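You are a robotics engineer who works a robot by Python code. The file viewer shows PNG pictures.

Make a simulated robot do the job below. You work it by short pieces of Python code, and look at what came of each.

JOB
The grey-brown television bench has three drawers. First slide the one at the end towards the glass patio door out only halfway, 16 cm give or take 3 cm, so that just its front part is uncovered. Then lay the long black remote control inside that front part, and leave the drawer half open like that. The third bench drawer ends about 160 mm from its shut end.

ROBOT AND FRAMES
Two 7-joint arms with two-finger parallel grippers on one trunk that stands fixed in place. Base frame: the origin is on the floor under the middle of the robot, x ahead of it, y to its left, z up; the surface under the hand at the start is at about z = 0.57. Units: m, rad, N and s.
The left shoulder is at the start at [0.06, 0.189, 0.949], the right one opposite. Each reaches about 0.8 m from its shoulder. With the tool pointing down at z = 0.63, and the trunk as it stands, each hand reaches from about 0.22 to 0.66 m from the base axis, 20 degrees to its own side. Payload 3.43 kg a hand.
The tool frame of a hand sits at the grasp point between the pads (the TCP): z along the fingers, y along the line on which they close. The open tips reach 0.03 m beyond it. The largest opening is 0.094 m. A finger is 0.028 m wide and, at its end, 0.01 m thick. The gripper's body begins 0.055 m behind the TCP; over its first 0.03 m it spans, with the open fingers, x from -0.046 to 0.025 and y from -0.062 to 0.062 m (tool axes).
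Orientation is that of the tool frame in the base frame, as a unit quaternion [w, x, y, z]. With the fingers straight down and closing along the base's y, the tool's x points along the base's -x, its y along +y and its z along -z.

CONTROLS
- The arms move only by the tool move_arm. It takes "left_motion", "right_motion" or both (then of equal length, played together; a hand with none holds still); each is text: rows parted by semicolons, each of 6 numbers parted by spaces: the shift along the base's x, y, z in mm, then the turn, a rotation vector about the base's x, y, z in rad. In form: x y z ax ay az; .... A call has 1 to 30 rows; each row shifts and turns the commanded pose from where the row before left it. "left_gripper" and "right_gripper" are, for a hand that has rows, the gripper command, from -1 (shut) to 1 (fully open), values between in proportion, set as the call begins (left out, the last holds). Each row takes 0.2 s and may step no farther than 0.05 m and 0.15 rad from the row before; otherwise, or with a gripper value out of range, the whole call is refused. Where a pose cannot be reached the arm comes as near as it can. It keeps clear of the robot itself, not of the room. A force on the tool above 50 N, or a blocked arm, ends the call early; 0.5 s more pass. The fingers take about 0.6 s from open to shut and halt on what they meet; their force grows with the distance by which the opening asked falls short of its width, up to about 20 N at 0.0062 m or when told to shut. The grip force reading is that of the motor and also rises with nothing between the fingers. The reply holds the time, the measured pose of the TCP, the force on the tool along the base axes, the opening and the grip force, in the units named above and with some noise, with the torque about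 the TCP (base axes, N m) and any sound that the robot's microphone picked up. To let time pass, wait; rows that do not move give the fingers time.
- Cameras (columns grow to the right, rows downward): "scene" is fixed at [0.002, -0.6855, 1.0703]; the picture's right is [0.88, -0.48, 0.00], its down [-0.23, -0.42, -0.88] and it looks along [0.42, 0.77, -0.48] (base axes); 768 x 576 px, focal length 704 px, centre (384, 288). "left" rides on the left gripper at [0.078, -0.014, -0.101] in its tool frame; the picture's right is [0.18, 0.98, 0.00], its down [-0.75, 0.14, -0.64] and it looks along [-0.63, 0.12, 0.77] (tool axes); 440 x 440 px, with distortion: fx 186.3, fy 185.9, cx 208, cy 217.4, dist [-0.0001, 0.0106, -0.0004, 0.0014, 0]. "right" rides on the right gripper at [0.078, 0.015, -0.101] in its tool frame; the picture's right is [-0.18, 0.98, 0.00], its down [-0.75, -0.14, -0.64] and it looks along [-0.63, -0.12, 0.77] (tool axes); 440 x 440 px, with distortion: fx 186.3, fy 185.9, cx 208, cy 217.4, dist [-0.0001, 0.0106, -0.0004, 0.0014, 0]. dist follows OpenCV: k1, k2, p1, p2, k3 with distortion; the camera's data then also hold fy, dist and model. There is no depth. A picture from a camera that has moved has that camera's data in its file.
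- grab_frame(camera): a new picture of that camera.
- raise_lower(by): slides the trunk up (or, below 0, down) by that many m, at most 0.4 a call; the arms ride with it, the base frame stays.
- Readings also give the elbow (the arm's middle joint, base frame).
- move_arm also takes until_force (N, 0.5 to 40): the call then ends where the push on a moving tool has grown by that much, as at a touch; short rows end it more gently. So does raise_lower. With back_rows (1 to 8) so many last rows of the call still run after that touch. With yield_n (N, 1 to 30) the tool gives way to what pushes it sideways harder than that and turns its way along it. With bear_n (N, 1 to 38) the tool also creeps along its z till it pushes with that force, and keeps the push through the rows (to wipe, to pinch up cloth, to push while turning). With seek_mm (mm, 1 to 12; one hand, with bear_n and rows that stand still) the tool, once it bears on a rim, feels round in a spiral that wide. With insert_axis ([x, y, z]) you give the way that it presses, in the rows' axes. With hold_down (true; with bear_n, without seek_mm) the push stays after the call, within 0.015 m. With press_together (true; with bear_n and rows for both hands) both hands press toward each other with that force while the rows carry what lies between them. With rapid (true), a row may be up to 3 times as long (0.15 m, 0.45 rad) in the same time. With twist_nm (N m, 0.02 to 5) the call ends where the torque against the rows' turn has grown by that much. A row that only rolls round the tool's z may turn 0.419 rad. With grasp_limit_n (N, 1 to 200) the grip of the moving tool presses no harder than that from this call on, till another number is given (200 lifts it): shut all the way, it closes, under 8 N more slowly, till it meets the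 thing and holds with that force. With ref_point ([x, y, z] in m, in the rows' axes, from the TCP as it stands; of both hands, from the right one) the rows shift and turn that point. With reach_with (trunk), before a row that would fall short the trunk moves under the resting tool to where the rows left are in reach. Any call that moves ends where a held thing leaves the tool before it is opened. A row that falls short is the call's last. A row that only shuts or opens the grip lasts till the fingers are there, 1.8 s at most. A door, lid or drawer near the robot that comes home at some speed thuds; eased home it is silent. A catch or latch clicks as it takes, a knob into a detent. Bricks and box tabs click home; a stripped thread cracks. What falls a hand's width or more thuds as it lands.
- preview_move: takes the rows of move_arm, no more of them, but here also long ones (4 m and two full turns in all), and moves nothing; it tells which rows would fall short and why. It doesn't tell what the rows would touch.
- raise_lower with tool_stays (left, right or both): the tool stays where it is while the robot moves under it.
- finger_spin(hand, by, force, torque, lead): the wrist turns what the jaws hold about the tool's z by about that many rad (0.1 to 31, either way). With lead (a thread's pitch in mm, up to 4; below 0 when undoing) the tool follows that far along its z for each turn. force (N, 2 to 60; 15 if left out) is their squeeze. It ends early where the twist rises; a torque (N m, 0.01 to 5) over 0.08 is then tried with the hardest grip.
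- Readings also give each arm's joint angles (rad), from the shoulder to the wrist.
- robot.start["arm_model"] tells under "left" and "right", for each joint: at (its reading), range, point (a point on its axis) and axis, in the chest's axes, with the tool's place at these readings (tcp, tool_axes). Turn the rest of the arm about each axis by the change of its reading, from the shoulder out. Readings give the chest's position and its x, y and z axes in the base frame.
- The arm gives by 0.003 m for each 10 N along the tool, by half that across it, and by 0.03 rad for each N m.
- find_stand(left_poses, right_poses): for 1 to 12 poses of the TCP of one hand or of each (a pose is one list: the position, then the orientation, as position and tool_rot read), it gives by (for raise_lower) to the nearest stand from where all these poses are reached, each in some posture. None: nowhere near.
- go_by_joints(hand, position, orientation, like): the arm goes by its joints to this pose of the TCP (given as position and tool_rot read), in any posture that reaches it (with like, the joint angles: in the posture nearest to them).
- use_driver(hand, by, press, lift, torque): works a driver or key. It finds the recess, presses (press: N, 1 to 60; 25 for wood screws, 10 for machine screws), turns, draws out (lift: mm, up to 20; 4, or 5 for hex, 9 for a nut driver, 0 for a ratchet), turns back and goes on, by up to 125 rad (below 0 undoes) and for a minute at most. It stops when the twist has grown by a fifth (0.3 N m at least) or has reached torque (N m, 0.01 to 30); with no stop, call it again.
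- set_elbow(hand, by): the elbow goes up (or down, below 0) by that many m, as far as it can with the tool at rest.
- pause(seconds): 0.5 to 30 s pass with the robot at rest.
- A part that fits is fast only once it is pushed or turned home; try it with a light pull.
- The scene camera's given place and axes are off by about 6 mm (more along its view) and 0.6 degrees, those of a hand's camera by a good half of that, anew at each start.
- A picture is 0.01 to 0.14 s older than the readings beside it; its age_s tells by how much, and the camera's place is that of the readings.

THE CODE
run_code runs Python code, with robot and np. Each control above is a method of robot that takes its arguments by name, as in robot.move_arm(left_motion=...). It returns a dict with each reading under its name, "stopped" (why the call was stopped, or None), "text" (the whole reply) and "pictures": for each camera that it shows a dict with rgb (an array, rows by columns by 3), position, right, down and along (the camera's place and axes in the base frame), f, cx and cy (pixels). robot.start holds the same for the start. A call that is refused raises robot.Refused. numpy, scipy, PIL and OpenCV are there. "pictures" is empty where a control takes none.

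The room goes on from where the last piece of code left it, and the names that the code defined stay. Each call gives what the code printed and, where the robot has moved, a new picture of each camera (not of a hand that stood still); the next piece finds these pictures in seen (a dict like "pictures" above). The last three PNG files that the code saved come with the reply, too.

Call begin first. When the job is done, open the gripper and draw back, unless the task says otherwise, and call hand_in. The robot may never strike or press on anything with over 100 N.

Request:
begin()

```text
The code runs in /workdir/runs/start0.
t: 0.0
left_position: [0.4342, 0.1699, 0.8138]
left_tool_rot: [-0.001, 0.0, 1.0, 0.0]
left_ft_force: [-0.7, 0.6, 0.1]
left_ft_torque: [0.02, 0.02, -0.02]
left_gripper_width: 0.0942
left_gripper_force: 0.1
left_joint angles: [-0.051, 0.312, 0.34, 1.789, 0.0, 0.698, 0.051]
left_elbow: [0.233, 0.1814, 1.2039]
right_position: [0.5555, -0.1652, 0.8095]
right_tool_rot: [-0.002, 0.0, 1.0, 0.0]
right_ft_force: [0.4, -0.2, 0.3]
right_ft_torque: [-0.03, -0.01, -0.02]
right_gripper_width: 0.0943
right_gripper_force: 0.1
right_joint angles: [-0.047, 0.798, 0.019, 1.367, 0.0, 0.958, 0.049]
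right_elbow: [0.312, -0.1767, 1.1403]
trunk travel left (down, up): [-0.521, 0.469]
chest position: [0.0015, -0.0005, 0.9479]
chest axes: [[1.0, -0.0004, -0.0021], [0.0004, 1.0, 0.0], [0.0021, 0.0, 1.0]]
at 0 s; pictures: scene, right, left
```

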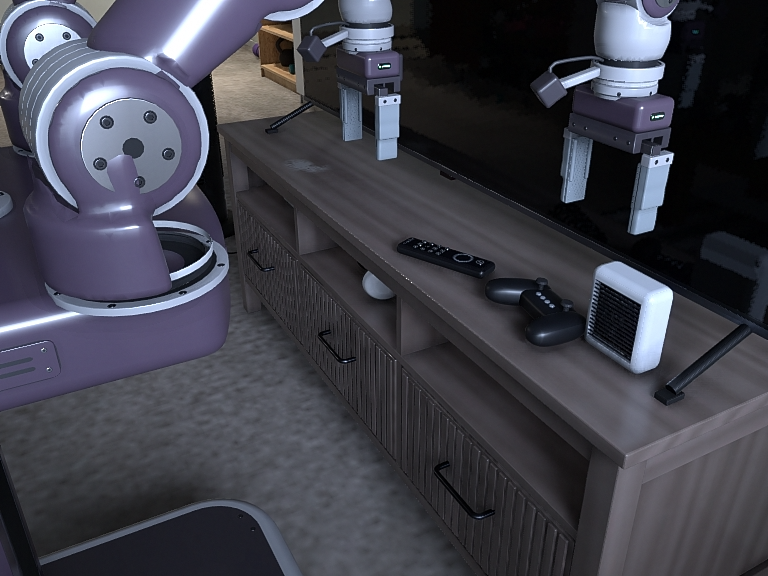

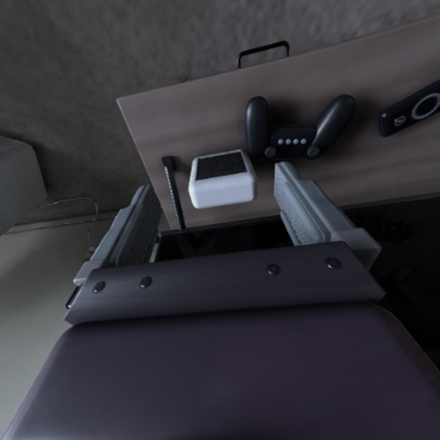

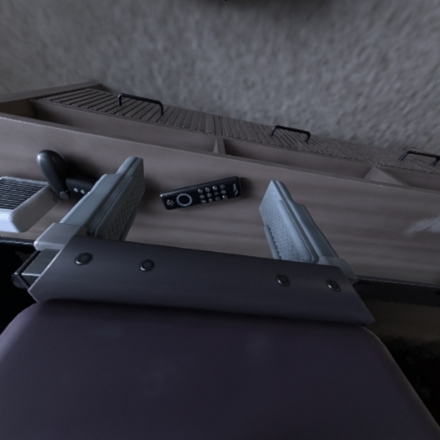

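```python
import numpy as np, cv2
from PIL import Image
S=robot.start
print(S.keys())
for k,p in S['pictures'].items():
    print(k,{a:(np.round(b,4).tolist() if not isinstance(b,str) else b) for a,b in p.items() if a!='rgb'})
def sv(p,name,scale=2,gamma=0.7,crop=None):
    im=p['rgb'] if isinstance(p,dict) else p
    im=np.array(im)
    if crop: im=im[crop[1]:crop[3],crop[0]:crop[2]]
    im=(255*(im/255.)**gamma).astype(np.uint8)
    im=cv2.resize(im,None,fx=scale,fy=scale,interpolation=cv2.INTER_CUBIC)
    Image.fromarray(im).save(name)
sv(S['pictures']['scene'],'a.png',2)
sv(S['pictures']['left'],'b.png',2.5)
sv(S['pictures']['right'],'c.png',2.5)
print(S['arm_model'])
```

```text
dict_keys(['stopped', 'text', 't', 'left_position', 'left_tool_rot', 'left_ft_force', 'left_ft_torque', 'left_gripper_width', 'left_gripper_force', 'left_joint angles', 'left_elbow', 'right_position', 'right_tool_rot', 'right_ft_force', 'right_ft_torque', 'right_gripper_width', 'right_gripper_force', 'right_joint angles', 'right_elbow', 'trunk travel left (down, up)', 'chest position', 'chest axes', 'pictures', 'arm_model'])
scene {'position': [0.002, -0.6855, 1.0703], 'right': [0.878, -0.4787, 0.0], 'down': [-0.2283, -0.4187, -0.879], 'along': [0.4207, 0.7717, -0.4768], 'f': 704.2, 'cx': 384.0, 'cy': 288.0, 'age_s': 0.084}
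right {'position': [0.4771, -0.1496, 0.911], 'right': [0.1839, 0.983, -0.0009], 'down': [0.755, -0.1406, 0.6404], 'along': [0.6293, -0.1185, -0.768], 'f': 186.3, 'cx': 208.0, 'cy': 217.4, 'fy': 185.9, 'dist': [-0.0001, 0.0106, -0.0004, 0.0014, 0.0], 'model': 'radial', 'age_s': 0.088}
left {'position': [0.3586, 0.1567, 0.9144], 'right': [-0.1822, 0.9833, 0.0002], 'down': [0.7546, 0.1397, 0.6412], 'along': [0.6304, 0.1169, -0.7674], 'f': 186.3, 'cx': 208.0, 'cy': 217.4, 'fy': 185.9, 'dist': [-0.0001, 0.0106, -0.0004, 0.0014, 0.0], 'model': 'radial', 'age_s': 0.1}
{'left': {'at': [-0.05096, 0.31189, 0.34104, 1.78914, -0.00017, 0.69866, 0.05079], 'range': [[-2.25147, 2.25147], [-0.31416, 2.70526], [-0.45379, 1.65806], [0.03491, 2.56563], [-2.86234, 2.86234], [-2.00713, 0.95993], [-3.00197, 3.00197]], 'point': [[0.0582, 0.1888, -0.0995], [0.058, 0.1888, 0.0005], [0.1064, 0.1863, 0.1517], [0.23, 0.18, 0.257], [0.3122, 0.1758, 0.2133], [0.4308, 0.1698, 0.0728], [0.431, 0.1698, 0.0028]], 'axis': [[-0.0021, 0.0, 1.0], [0.051, 0.9987, 0.0001], [0.051, 0.9987, 0.0001], [0.051, 0.9987, 0.0001], [-0.6446, 0.0328, 0.7638], [0.0511, 0.9987, 0.0003], [-0.003, -0.0001, 1.0]], 'slides': [False, False, False, False, False, False, False], 'tcp': [0.4314, 0.1698, -0.1322], 'tool_axes': [[-1.0, 0.0004, -0.003], [0.0004, 1.0, 0.0001], [0.003, 0.0001, -1.0]]}, 'right': {'at': [-0.04782, 0.79744, 0.01868, 1.36677, -0.00017, 0.95749, 0.04817], 'range': [[-2.25147, 2.25147], [-0.31416, 2.70526], [-0.45379, 1.65806], [0.03491, 2.56563], [-2.86234, 2.86234], [-2.00713, 0.95993], [-3.00197, 3.00197]], 'point': [[0.0582, -0.1888, -0.0995], [0.058, -0.1889, 0.0005], [0.1713, -0.1834, 0.1116], [0.3104, -0.1768, 0.1954], [0.4011, -0.1724, 0.1742], [0.5516, -0.1652, 0.0688], [0.5519, -0.1652, -0.0012]], 'axis':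 [[0.0021, 0.0, -1.0], [-0.0478, 0.9989, -0.0001], [-0.0478, 0.9989, -0.0001], [-0.0478, 0.9989, -0.0001], [0.8186, 0.0391, -0.573], [-0.0479, 0.9989, -0.0002], [0.0032, 0.0, -1.0]], 'slides': [False, False, False, False, False, False, False], 'tcp': [0.5523, -0.1652, -0.1362], 'tool_axes': [[-1.0, 0.0003, -0.0032], [0.0003, 1.0, 0.0], [0.0032, 0.0, -1.0]]}}
at 0 s; pictures: a.png, b.png, c.png
```

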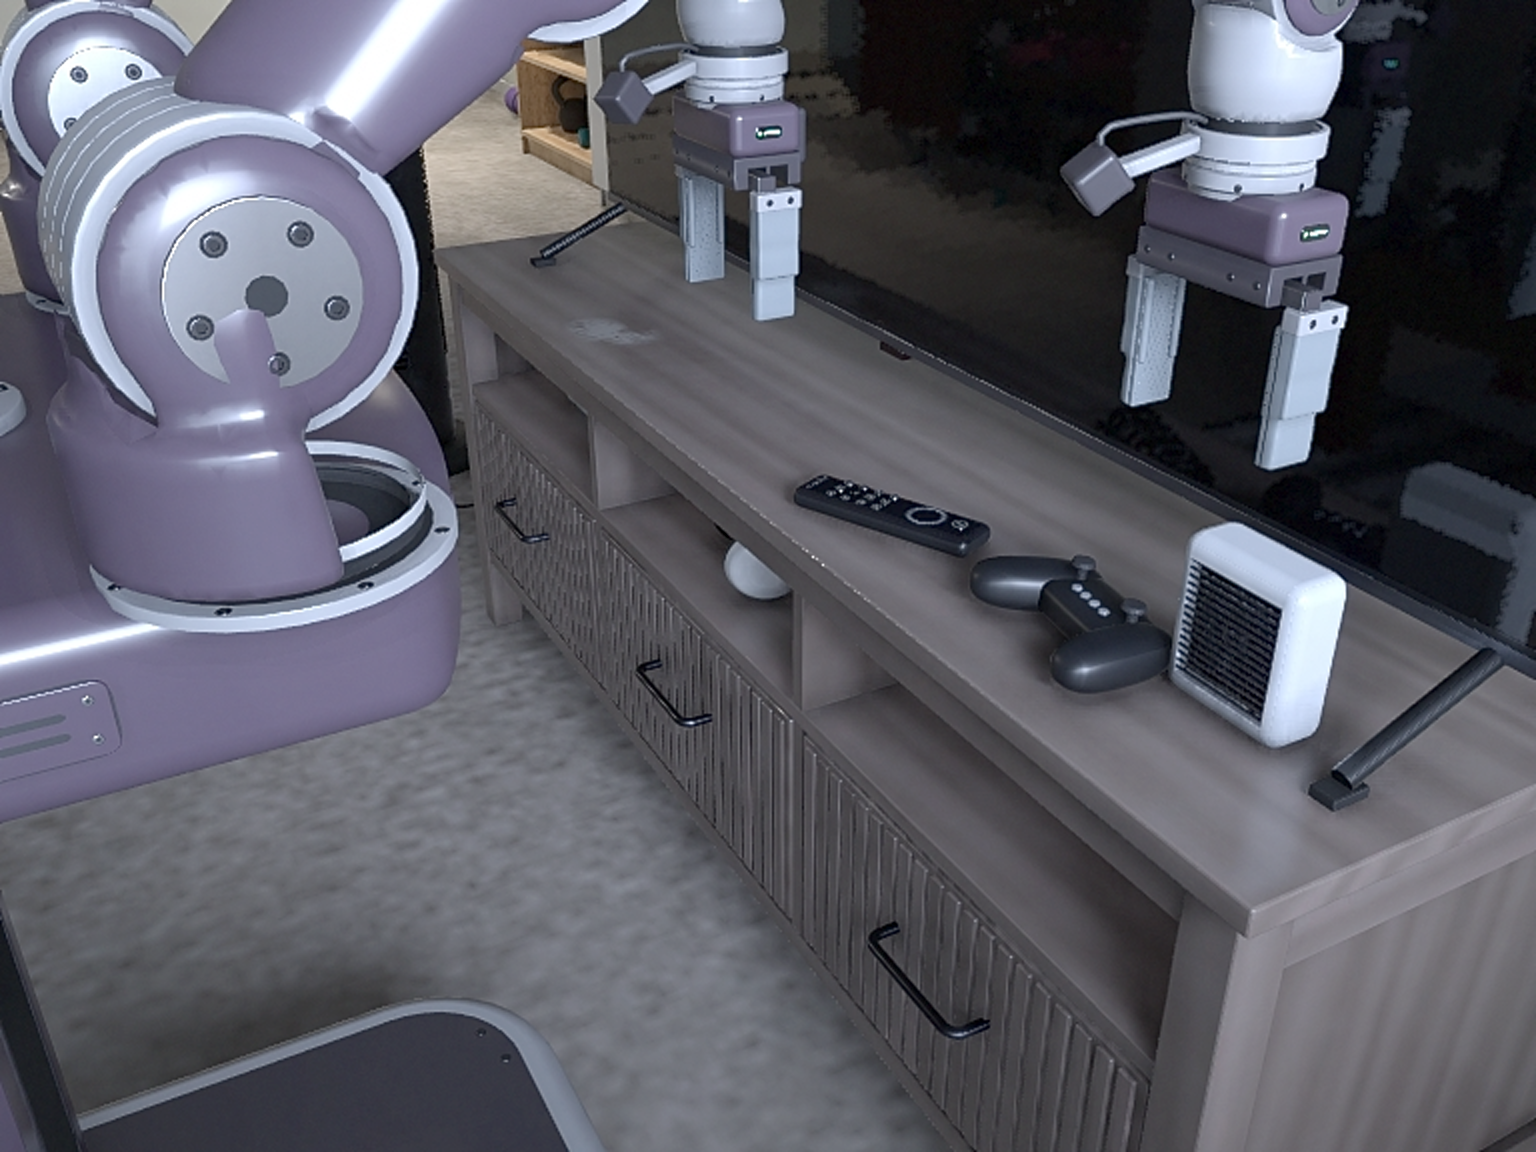

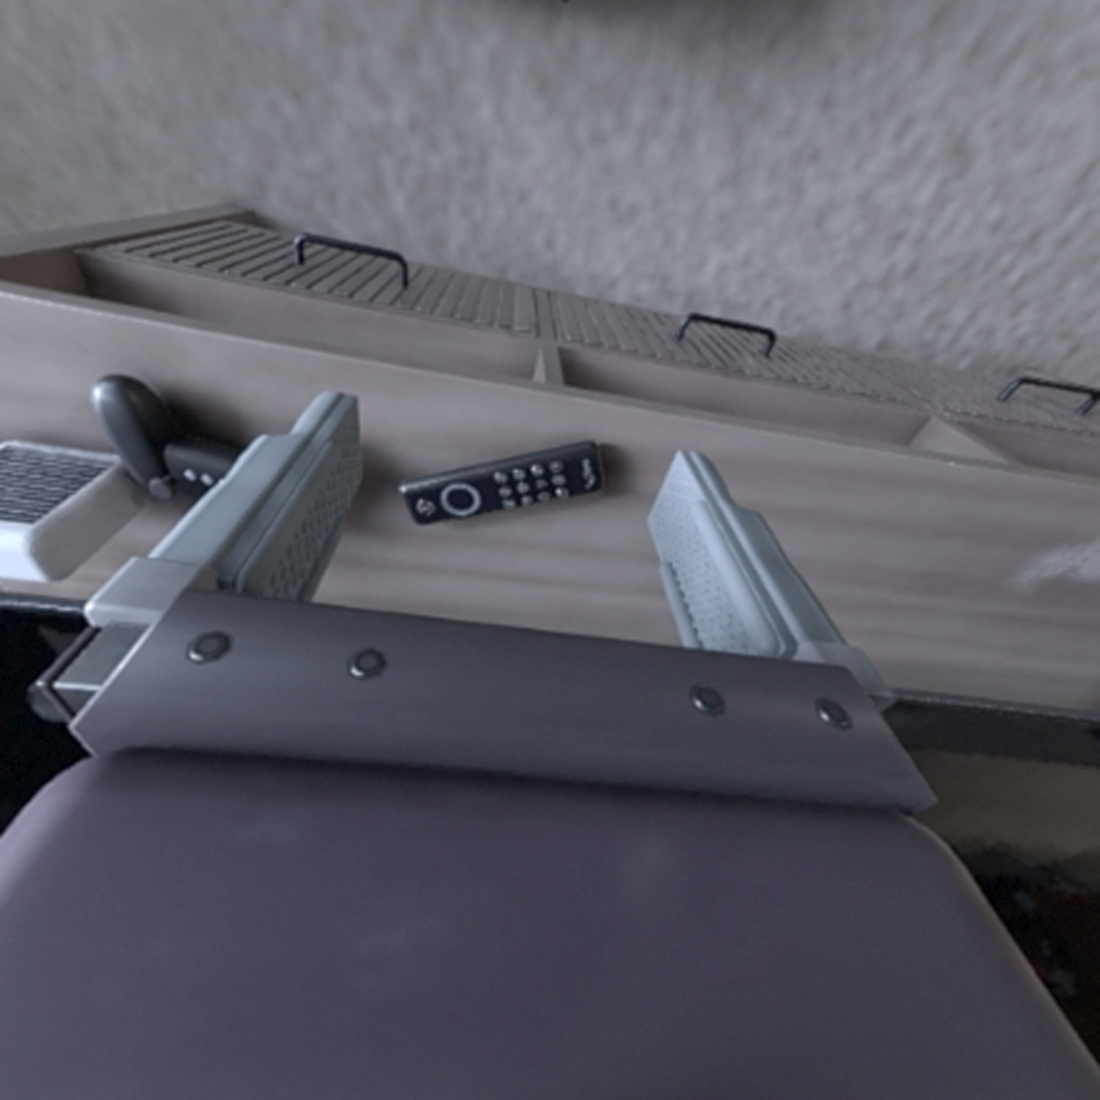

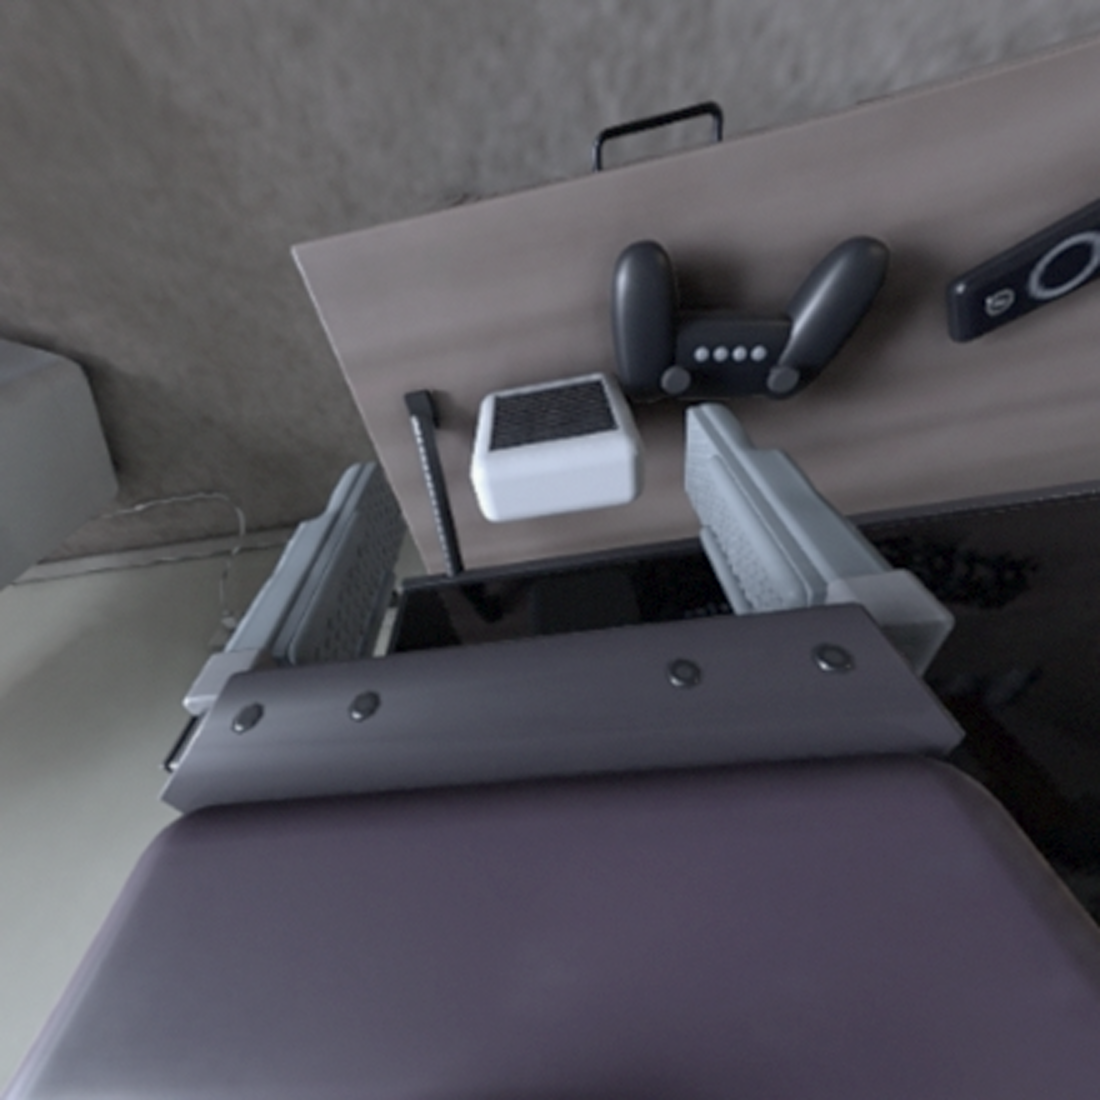

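```python
from scipy.spatial.transform import Rotation as Rot
np.set_printoptions(precision=4,suppress=True)
def ray(p,u,v):
    if 'dist' in p:
        K=np.array([[p['f'],0,p['cx']],[0,p['fy'],p['cy']],[0,0,1]])
        x,y=cv2.undistortPoints(np.array([[[u,v]]],float),K,np.array(p['dist'],float))[0,0]
    else:
        x,y=(u-p['cx'])/p['f'],(v-p['cy'])/p['f']
    d=np.array(p['along'])+x*np.array(p['right'])+y*np.array(p['down'])
    return np.array(p['position'],float),d/np.linalg.norm(d)
def onplane(p,u,v,val,ax=2):
    o,d=ray(p,u,v); return o+d*(val-o[ax])/d[ax]
def tri(*obs):
    A=np.zeros((3,3));b=np.zeros(3);rs=[]
    for p,u,v in obs:
        o,d=ray(p,u,v);M=np.eye(3)-np.outer(d,d);A+=M;b+=M@o;rs.append((o,M))
    X=np.linalg.solve(A,b)
    return X,[round(float(np.linalg.norm(M@(X-o))),4) for o,M in rs]
def proj(p,X):
    d=np.array(X)-np.array(p['position'])
    c=np.array([d@np.array(p['right']),d@np.array(p['down']),d@np.array(p['along'])])
    if 'dist' in p:
        K=np.array([[p['f'],0,p['cx']],[0,p['fy'],p['cy']],[0,0,1]])
        return cv2.projectPoints(c[None],np.zeros(3),np.zeros(3),K,np.array(p['dist'],float))[0][0,0]
    return np.array([p['cx']+p['f']*c[0]/c[2],p['cy']+p['f']*c[1]/c[2]])
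P0=S['pictures'];sc,L0,R0=P0['scene'],P0['left'],P0['right']
print('corner',tri((sc,1250/2,910/2),(R0,293/2.5,247/2.5)))
print('h1 -y corner',tri((sc,950/2,1033/2),(R0,598/2.5,137/2.5),(L0,300/2.5,237/2.5)))
print('h1 +y corner',tri((sc,873/2,940/2),(R0,716/2.5,105/2.5),(L0,404/2.5,259/2.5)))
print('h1 +y root',tri((sc,895/2,928/2),(L0,406/2.5,286/2.5)))
print('h1 -y root',tri((sc,987/2,1023/2),(L0,300/2.5,263/2.5)))
print('h2 -y',tri((sc,684/2,722/2),(L0,690/2.5,317/2.5)))
print('h2 +y',tri((sc,640/2,669/2),(L0,773/2.5,332/2.5)))
print('h3 -y',tri((sc,527/2,541/2),(L0,1022/2.5,380/2.5)))
print('ring',tri((sc,926/2,516/2),(L0,460/2.5,498/2.5),(R0,1066/2.5,265/2.5)))
for u,v in [(1250,910),(437,254),(640,224),(1536,790),(820,560)]:
    print(onplane(sc,u/2,v/2,0.57))
print('base',onplane(sc,470/2,1000/2,0.25),onplane(sc,470/2,1000/2,0.3),onplane(sc,470/2,1000/2,0.2))
```

```text
corner (array([ 0.4974, -0.3042,  0.5581]), [0.003, 0.003])
h1 -y corner (array([ 0.4807, -0.0776,  0.2718]), [0.007, 0.0081, 0.0039])
h1 +y corner (array([0.4821, 0.0386, 0.2687]), [0.0108, 0.0095, 0.0039])
h1 +y root (array([0.5117, 0.0384, 0.2626]), [0.0036, 0.0036])
h1 -y root (array([ 0.5103, -0.0868,  0.2692]), [0.0051, 0.0051])
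h2 -y (array([0.4869, 0.4005, 0.258 ]), [0.0088, 0.0088])
h2 +y (array([0.4861, 0.5134, 0.2601]), [0.011, 0.011])
h3 -y (array([0.4894, 0.8857, 0.252 ]), [0.0153, 0.0153])
ring (array([0.5933, 0.1487, 0.5812]), [0.009, 0.0021, 0.0102])
[ 0.489  -0.3142  0.57  ]
[0.4855 1.0919 0.57  ]
[0.7764 1.1044 0.57  ]
[ 0.7108 -0.3191  0.57  ]
[0.4904 0.1277 0.57  ]
base [0.1859 0.1409 0.25  ] [0.1747 0.0905 0.3   ] [0.1971 0.1913 0.2   ]
at 0 s; pictures: none, as the robot has not moved
```

```python
print(onplane(R0,118/2.5,488/2.5,0),onplane(R0,80/2.5,365/2.5,0),onplane(R0,200/2.5,540/2.5,0))
last=dict(S)
def upd(r):
    global last
    last.update({k:v for k,v in r.items() if k!='pictures'}); return r
def q2R(q): return Rot.from_quat([q[1],q[2],q[3],q[0]])
def R2q(R): q=R.as_quat(); return [float(q[3]),float(q[0]),float(q[1]),float(q[2])]
def pose(h): return np.array(last[h+'_position'],float),q2R(last[h+'_tool_rot'])
def axesR(z,x):
    z=np.array(z,float);z/=np.linalg.norm(z);x=np.array(x,float);x-=z*(x@z);x/=np.linalg.norm(x)
    return Rot.from_matrix(np.c_[x,np.cross(z,x),z])
def mkrows(p0,R0_,p1,R1,step=0.03,astep=0.1,n=None):
    dp=np.array(p1)-p0; rv=(R1*R0_.inv()).as_rotvec()
    if n is None: n=max(1,int(np.ceil(max(np.linalg.norm(dp)/step,np.linalg.norm(rv)/astep))))
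    return [np.r_[dp/n*1000,rv/n]]*n
def txt(rows): return '; '.join(' '.join('%.4f'%x for x in r) for r in rows)
def show(r,h):
    print('stopped',r['stopped'],'t',r['t'],h,'pos',r[h+'_position'],'rot',r[h+'_tool_rot'],'F',r[h+'_ft_force'],'T',r[h+'_ft_torque'],'w',r[h+'_gripper_width'],'gf',r[h+'_gripper_force'],'elbow',r[h+'_elbow'],'chest z',r['chest position'][2])
def prev(h,wps):
    p,R=pose(h);rows=[]
    for p1,R1 in wps:
        rows+=mkrows(p,R,p1,R1,n=1);p,R=np.array(p1,float),R1
    r=robot.preview_move(**{h+'_motion':txt(rows)});print(r['text']);return r
def goto(h,p1,R1=None,step=0.03,astep=0.1,grip=None,**kw):
    p,R=pose(h)
    if R1 is None:R1=R
    rows=mkrows(p,R,p1,R1,step,astep)
    while rows:
        a={h+'_motion':txt(rows[:30])}
        if grip is not None:a[h+'_gripper']=grip
        r=upd(robot.move_arm(**a,**kw));rows=rows[30:]
        if r['stopped']:break
    show(r,h);return r
RlookR=axesR([0.25,-1,0],[0,0,1]); RlookL=axesR([0.25,1,0],[0,0,1])
Rdown=axesR([0,0,-1],[-1,0,0])
RmR=axesR([0.7,-0.7,-0.3],[0,0,1]);RmL=axesR([0.7,0.7,-0.3],[0,0,1])
prev('right',[([0.42,-0.3,0.9],Rdown),([0.40,-0.5,0.95],RmR),([0.3,-0.6,1.0],RlookR)])
prev('left',[([0.42,0.3,0.9],Rdown),([0.40,0.5,0.95],RmL),([0.3,0.6,1.0],RlookL)])
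```

```text
[ 0.8891 -1.174  -0.    ] [ 0.63   -1.0393  0.    ] [ 1.0639 -1.0856  0.    ]
right hand would fall short: row 2 (row 2: joint 5 at its end (1 is at the shoulder); short by 0.008 m and 0.087 rad; another posture of the arm reaches the last pose; with reach_with the robot looks for a place from which the rows are in reach)
left hand would fall short: row 2 (row 2: joint 5 at its end (1 is at the shoulder); short by 0.008 m and 0.087 rad; another posture of the arm reaches the last pose; with reach_with the robot looks for a place from which the rows are in reach)
at 0 s; pictures: scene
```

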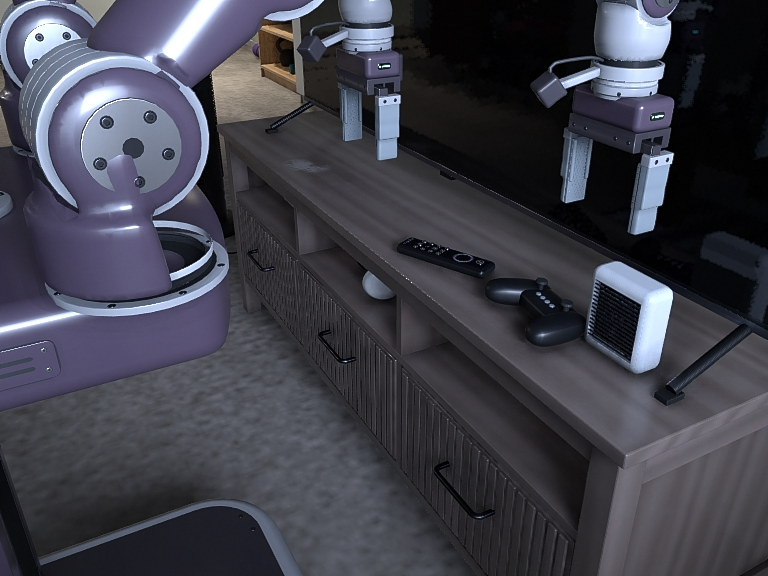

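```python
RlookR=axesR([0.2,-1,-0.6],[0,0,-1]); RlookL=axesR([0.2,1,-0.6],[0,0,-1])
a=prev('right',[([0.42,-0.3,0.88],Rdown),([0.30,-0.52,0.9],RlookR)])
b=prev('left',[([0.42,0.3,0.88],Rdown),([0.30,0.52,0.9],RlookL)])
```

```text
every row is in reach
every row is in reach
at 0 s; pictures: scene
```

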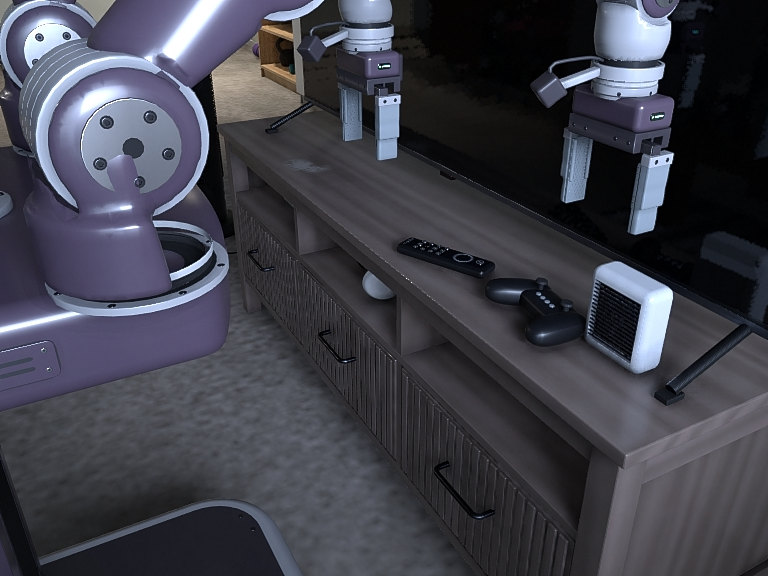

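```python
goto('right',[0.42,-0.3,0.88],Rdown);goto('right',[0.30,-0.52,0.9],RlookR)
goto('left',[0.42,0.3,0.88],Rdown);goto('left',[0.30,0.52,0.9],RlookL)
def grab(c): 
    r=robot.grab_frame(camera=c); return r['pictures'][c]
R1=grab('right');L1=grab('left')
sv(R1['rgb'][::-1,::-1],'a.png',2);sv(L1['rgb'][::-1,::-1],'b.png',2)
```

```text
stopped None t 2.6 right pos [0.4182, -0.3006, 0.8772] rot [-0.002, 0.0, 1.0, 0.0] F [0.3, 0.4, 0.3] T [0.0, 0.02, 0.03] w 0.0943 gf 0.0 elbow [0.1962, -0.2302, 1.2313] chest z 0.9465
stopped None t 6.9 right pos [0.2994, -0.5195, 0.9015] rot [0.387, 0.549, 0.67, -0.316] F [0.2, -0.7, 0.0] T [-0.02, 0.02, -0.02] w 0.0943 gf 0.0 elbow [0.1312, -0.242, 1.2228] chest z 0.9541
stopped None t 9.0 left pos [0.4202, 0.3007, 0.8808] rot [-0.001, 0.0, 1.0, 0.0] F [-0.5, 0.4, 0.1] T [0.04, -0.02, -0.01] w 0.0942 gf 0.1 elbow [0.1994, 0.2326, 1.2301] chest z 0.9541
stopped None t 12.9 left pos [0.2983, 0.5186, 0.8991] rot [0.385, -0.551, 0.67, 0.315] F [-0.5, 0.4, 1.0] T [-0.02, 0.0, -0.02] w 0.0942 gf 0.1 elbow [0.1299, 0.2428, 1.2185] chest z 0.9595
at 13 s; pictures: scene, right, left, a.png, b.png
```

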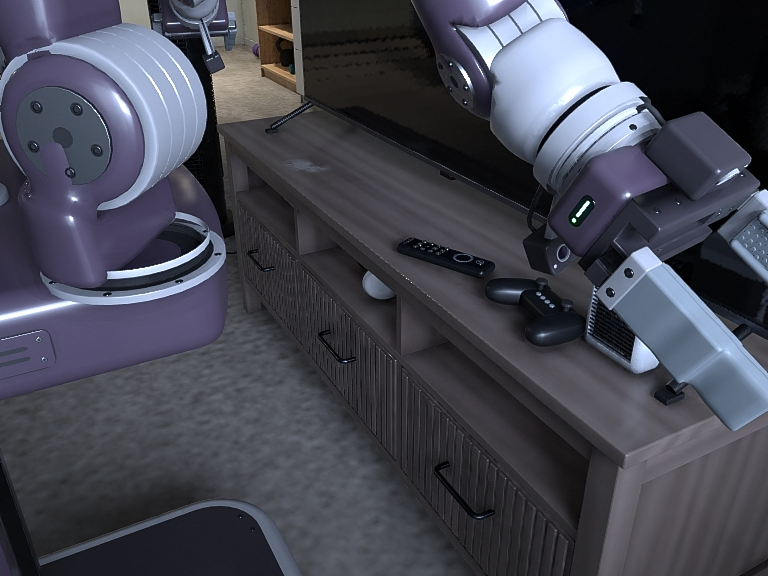

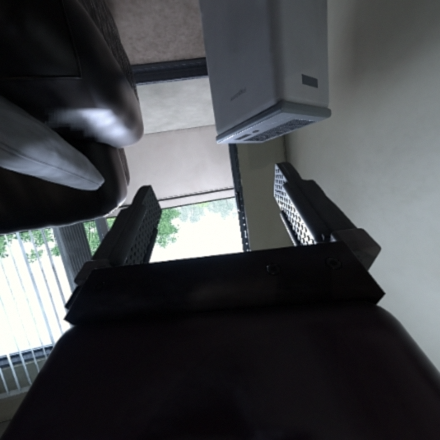

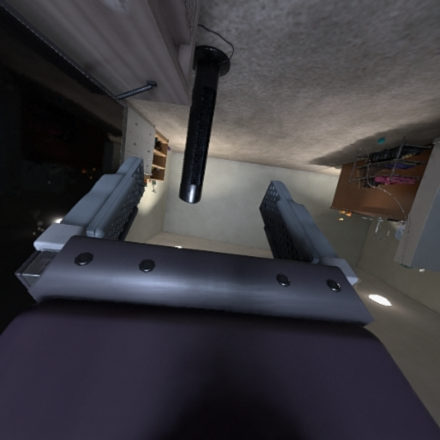

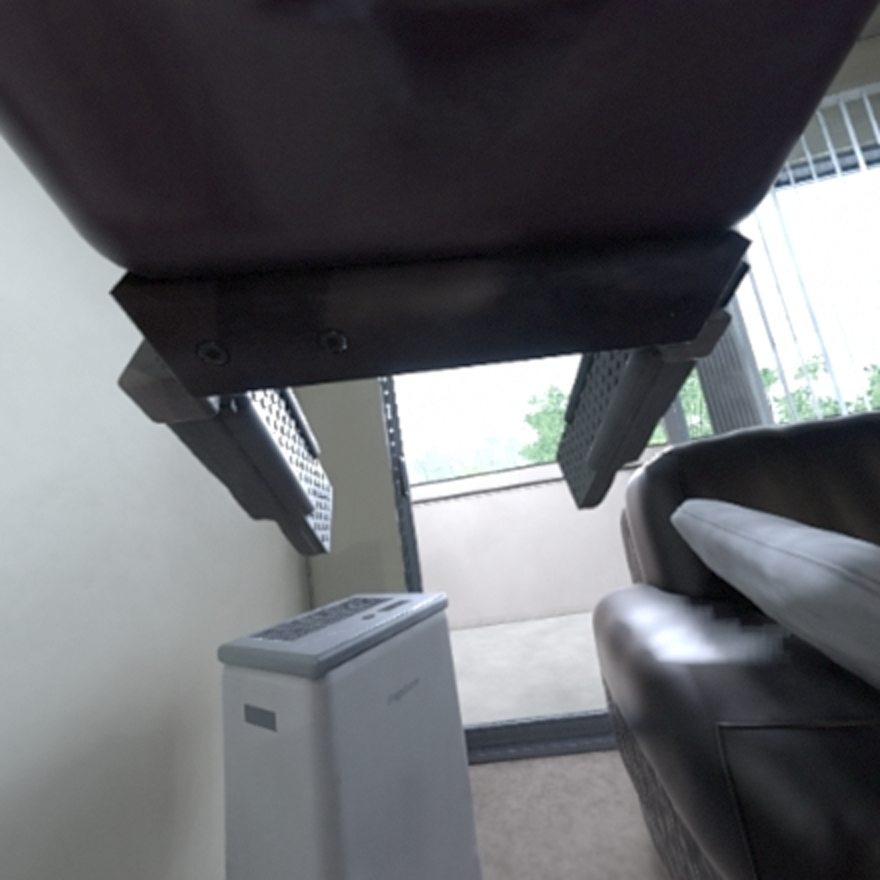

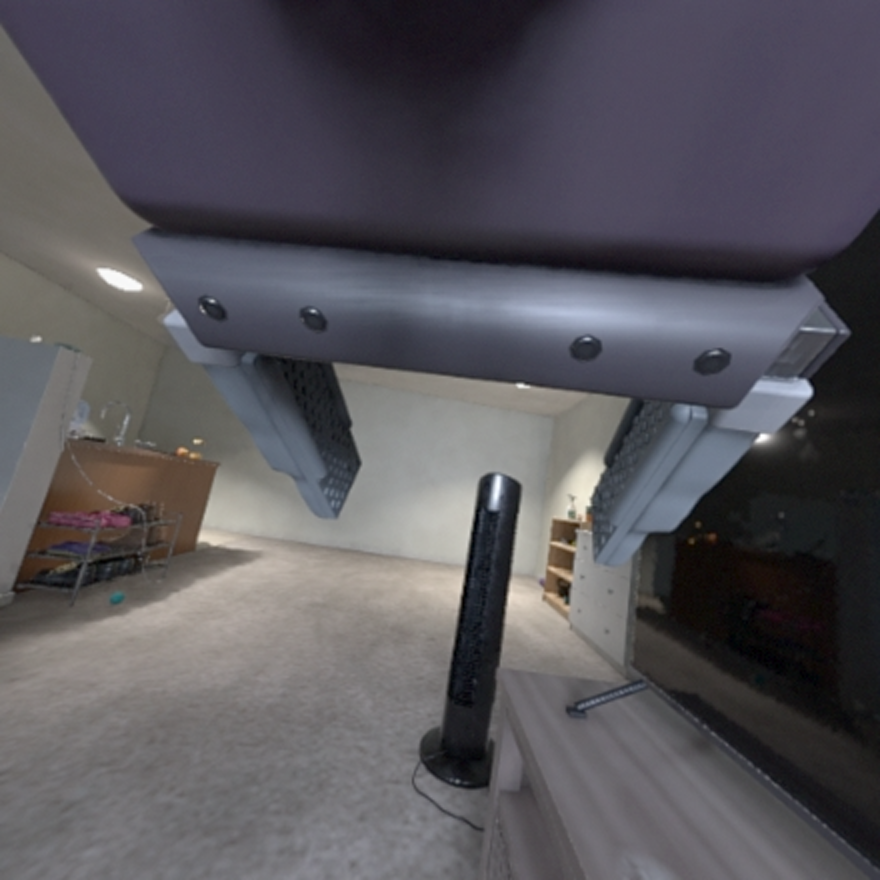

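```python
def Rh(a,s):
    a=np.radians(a);return axesR([np.cos(a),0,-np.sin(a)],[0,s,0])
for a in (45,55,65):
  for s in (1,-1):
    ps=[list(p)+R2q(Rh(a,s)) for p in ([0.475,-0.02,0.28],[0.315,-0.02,0.28],[0.29,-0.02,0.33])]
    r=robot.find_stand(right_poses=ps);print(a,s,r['text'])
print(last['trunk travel left (down, up)'])
```

```text
45 1 by: -0.5
45 -1 by: -0.5
55 1 by: -0.5
55 -1 by: -0.5
65 1 by: -0.2
65 -1 by: -0.2
[-0.526, 0.464]
at 13 s; pictures: scene
```

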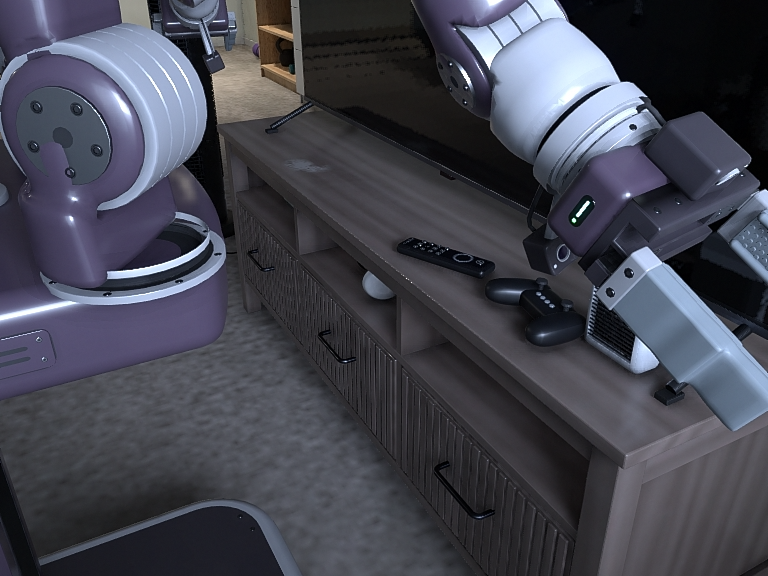

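```python
from scipy.optimize import least_squares
AM=S['arm_model']
def fk(h,q,cz):
    m=AM[h];pts=[np.array(p) for p in m['point']];R=Rot.identity();t=np.zeros(3);out=[]
    for i in range(7):
        out.append(R.apply(pts[i])+t)
        a=np.array(m['axis'][i]);a/=np.linalg.norm(a)
        Ri=Rot.from_rotvec(a*(q[i]-m['at'][i]));ti=pts[i]-Ri.apply(pts[i])
        t=R.apply(ti)+t;R=R*Ri
    off=np.array([0.0015,0,cz])
    return np.array(out)+off,R.apply(m['tcp'])+t+off,R*Rot.from_matrix(np.array(m['tool_axes']).T)
print(fk('right',last['right_joint angles'],last['chest position'][2])[1],last['right_position'])
def ik(h,p,R,cz,q0):
    rg=np.array(AM[h]['range'])
    def f(q):
        _,t,Rr=fk(h,q,cz);return np.r_[(t-p)*10,(Rr*R.inv()).as_rotvec(),0.01*(q-q0)]
    s=least_squares(f,np.clip(q0,rg[:,0]+1e-3,rg[:,1]-1e-3),bounds=(rg[:,0],rg[:,1]))
    return s.x,np.linalg.norm(s.fun[:6])
for cz in (0.7,0.6,0.5):
  for a in (50,60,70):
    for x in (0.475,0.31):
        q,e=ik('right',np.array([x,-0.02,0.28]),Rh(a,-1),cz,np.array([0,0.9,0.4,1.5,0,0.2,1.5]))
        pts=fk('right',q,cz)[0]
        print(cz,a,x,round(e,3),np.round(q,2),np.round(pts[[3,5]],2).tolist())
```

```text
[ 0.2988 -0.5191  0.9047] [0.2998, -0.5197, 0.9031]
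0.7 50 0.475 0.001 [-0.54  1.    0.89  1.17 -2.55  0.63  1.5 ] [[0.29, -0.05, 0.7], [0.34, -0.02, 0.44]]
0.7 50 0.31 0.001 [-0.96  0.87  1.13  1.43 -2.4   0.89  1.88] [[0.2, 0.02, 0.71], [0.18, -0.02, 0.44]]
0.7 60 0.475 0.001 [-0.5   0.78  1.38  0.61 -1.94  0.26  0.82] [[0.26, -0.08, 0.7], [0.37, -0.02, 0.46]]
0.7 60 0.31 0.001 [-0.85  0.71  1.24  1.37 -2.47  0.65  1.79] [[0.22, -0.01, 0.73], [0.21, -0.02, 0.46]]
0.7 70 0.475 0.001 [-0.46  0.91  0.96  0.96 -1.56  0.15  0.42] [[0.3, -0.07, 0.72], [0.41, -0.02, 0.47]]
0.7 70 0.31 0.001 [-0.75  0.42  1.66  0.97 -2.16  0.28  1.33] [[0.2, -0.06, 0.74], [0.24, -0.02, 0.47]]
0.6 50 0.475 0.001 [-0.54  0.56  1.05  1.33 -2.44  0.53  1.37] [[0.27, -0.07, 0.69], [0.34, -0.02, 0.44]]
0.6 50 0.31 0.001 [-0.96  0.4   1.19  1.73 -2.33  0.81  1.77] [[0.19, -0.01, 0.71], [0.18, -0.02, 0.44]]
0.6 60 0.475 0.001 [-0.5   0.41  1.28  1.04 -1.82  0.25  0.69] [[0.25, -0.09, 0.69], [0.37, -0.02, 0.46]]
0.6 60 0.31 0.001 [-0.85  0.08  1.48  1.51 -2.19  0.48  1.46] [[0.17, -0.06, 0.73], [0.21, -0.02, 0.46]]
0.6 70 0.475 0.0 [-0.46  0.69  0.7   1.42 -1.46  0.15  0.32] [[0.3, -0.07, 0.72], [0.4, -0.02, 0.47]]
0.6 70 0.31 0.001 [-0.75 -0.05  1.6   1.36 -1.68  0.24  0.83] [[0.17, -0.09, 0.73], [0.24, -0.02, 0.47]]
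0.5 50 0.475 0.001 [-0.54  0.15  1.15  1.42 -2.07  0.38  0.96] [[0.22, -0.09, 0.67], [0.34, -0.02, 0.44]]
0.5 50 0.31 0.001 [-0.96 -0.05  1.13  1.98 -2.09  0.65  1.45] [[0.14, -0.07, 0.7], [0.18, -0.02, 0.44]]
0.5 60 0.475 0.0 [-0.49  0.3   0.85  1.54 -1.63  0.24  0.5 ] [[0.24, -0.09, 0.69], [0.37, -0.02, 0.46]]
0.5 60 0.31 0.001 [-0.85 -0.2   1.22  1.86 -1.82  0.4   1.05] [[0.14, -0.1, 0.71], [0.21, -0.02, 0.46]]
0.5 70 0.475 0.001 [-0.45  0.69  0.15  1.88 -0.95  0.19 -0.2 ] [[0.28, -0.08, 0.7], [0.4, -0.02, 0.47]]
0.5 70 0.31 0.001 [-0.75 -0.06  1.01  1.92 -1.5   0.24  0.65] [[0.16, -0.09, 0.72], [0.24, -0.02, 0.47]]
at 13 s; pictures: none, as the robot has not moved
```

```python
prev('right',[([0.34,-0.25,0.85],Rdown)]);prev('left',[([0.30,0.42,0.90],Rdown)])
goto('right',[0.34,-0.25,0.85],Rdown);goto('left',[0.30,0.42,0.90],Rdown)
r=upd(robot.raise_lower(by=-0.33));print(r['text'])
```

```text
every row is in reach
every row is in reach
stopped None t 17.3 right pos [0.3434, -0.2485, 0.8498] rot [-0.002, 0.0, 1.0, 0.0] F [0.5, 0.1, 0.7] T [-0.02, -0.01, 0.01] w 0.0943 gf 0.1 elbow [0.1584, -0.2112, 1.2561] chest z 0.9585
stopped None t 21.2 left pos [0.3006, 0.4212, 0.9001] rot [-0.002, 0.0, 1.0, 0.001] F [-0.2, 0.4, 0.0] T [0.0, 0.02, 0.02] w 0.0942 gf 0.1 elbow [0.138, 0.2655, 1.2626] chest z 0.9627
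t: 25.8
left_position: [0.301, 0.4223, 0.5713]
left_tool_rot: [-0.001, -0.001, 1.0, 0.001]
left_ft_force: [-0.3, 0.9, -0.1]
left_ft_torque: [0.01, 0.0, -0.02]
left_gripper_width: 0.0942
left_gripper_force: 0.1
left_joint angles: [0.768, 0.23, 0.033, 2.049, -0.002, 0.827, -0.764]
left_elbow: [0.1389, 0.2657, 0.9327]
right_position: [0.3426, -0.2468, 0.5202]
right_tool_rot: [-0.002, 0.0, 1.0, 0.0]
right_ft_force: [-0.4, 1.0, 0.4]
right_ft_torque: [0.02, -0.01, -0.01]
right_gripper_width: 0.0943
right_gripper_force: 0.1
right_joint angles: [0.206, 0.024, 0.405, 2.08, 0.002, 0.634, -0.208]
right_elbow: [0.1598, -0.2126, 0.9235]
trunk travel left (down, up): [-0.206, 0.784]
chest position: [0.0014, 0.0003, 0.635]
chest axes: [[1.0, 0.0, -0.0008], [0.0, 1.0, -0.0005], [0.0008, 0.0005, 1.0]]
at 26 s; pictures: scene, right, left
```

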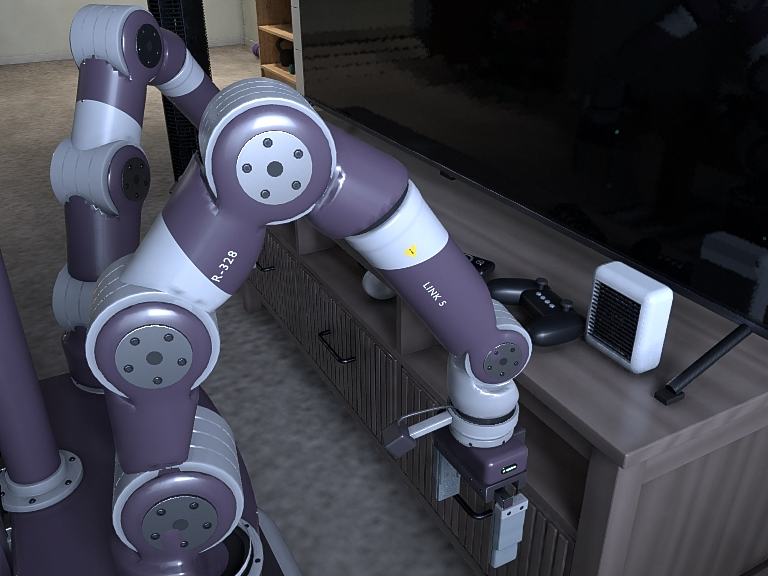

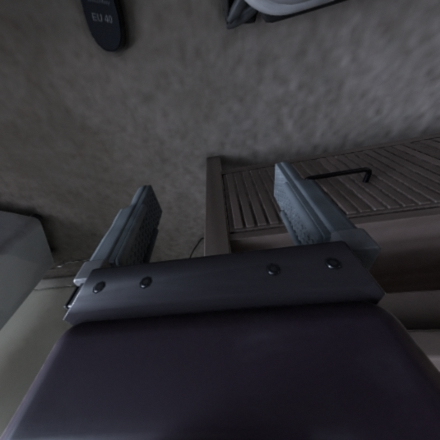

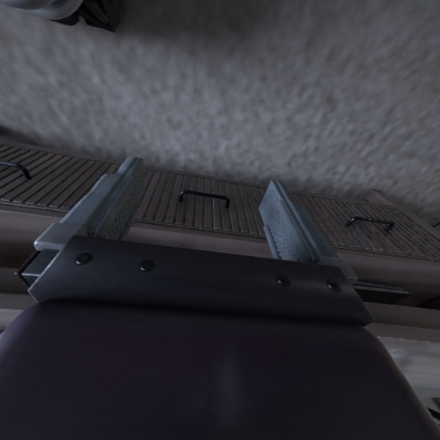

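```python
V=[]
for p in ([0.40,-0.10,0.45],[0.41,-0.02,0.34],[0.38,0.04,0.30]):
    a=prev('right',[(p,Rdown)])
    if 'every row' not in a['text']: break
    goto('right',p,Rdown);robot.pause(seconds=0.5);V.append(grab('right'))
for i,v in enumerate(V): sv(v,'v%d.png'%i,2.5,0.6)
```

```text
every row is in reach
stopped None t 27.5 right pos [0.4015, -0.099, 0.4484] rot [-0.003, 0.0, 1.0, -0.001] F [0.3, -0.8, 0.1] T [0.02, 0.02, -0.02] w 0.0943 gf 0.1 elbow [0.2422, -0.1409, 0.872] chest z 0.635
every row is in reach
stopped None t 29.5 right pos [0.4083, -0.0222, 0.341] rot [0.0, 0.001, 1.0, -0.001] F [-0.9, -0.9, 0.5] T [0.02, -0.03, 0.03] w 0.0943 gf 0.1 elbow [0.2911, -0.0773, 0.7877] chest z 0.635
every row is in reach
stopped None t 31.0 right pos [0.3798, 0.0405, 0.3023] rot [0.001, 0.001, 1.0, -0.001] F [0.9, 0.7, 0.2] T [0.02, -0.02, 0.01] w 0.0943 gf 0.0 elbow [0.2864, -0.0299, 0.7521] chest z 0.635
at 31 s; pictures: scene, right, v0.png, v1.png, v2.png
```

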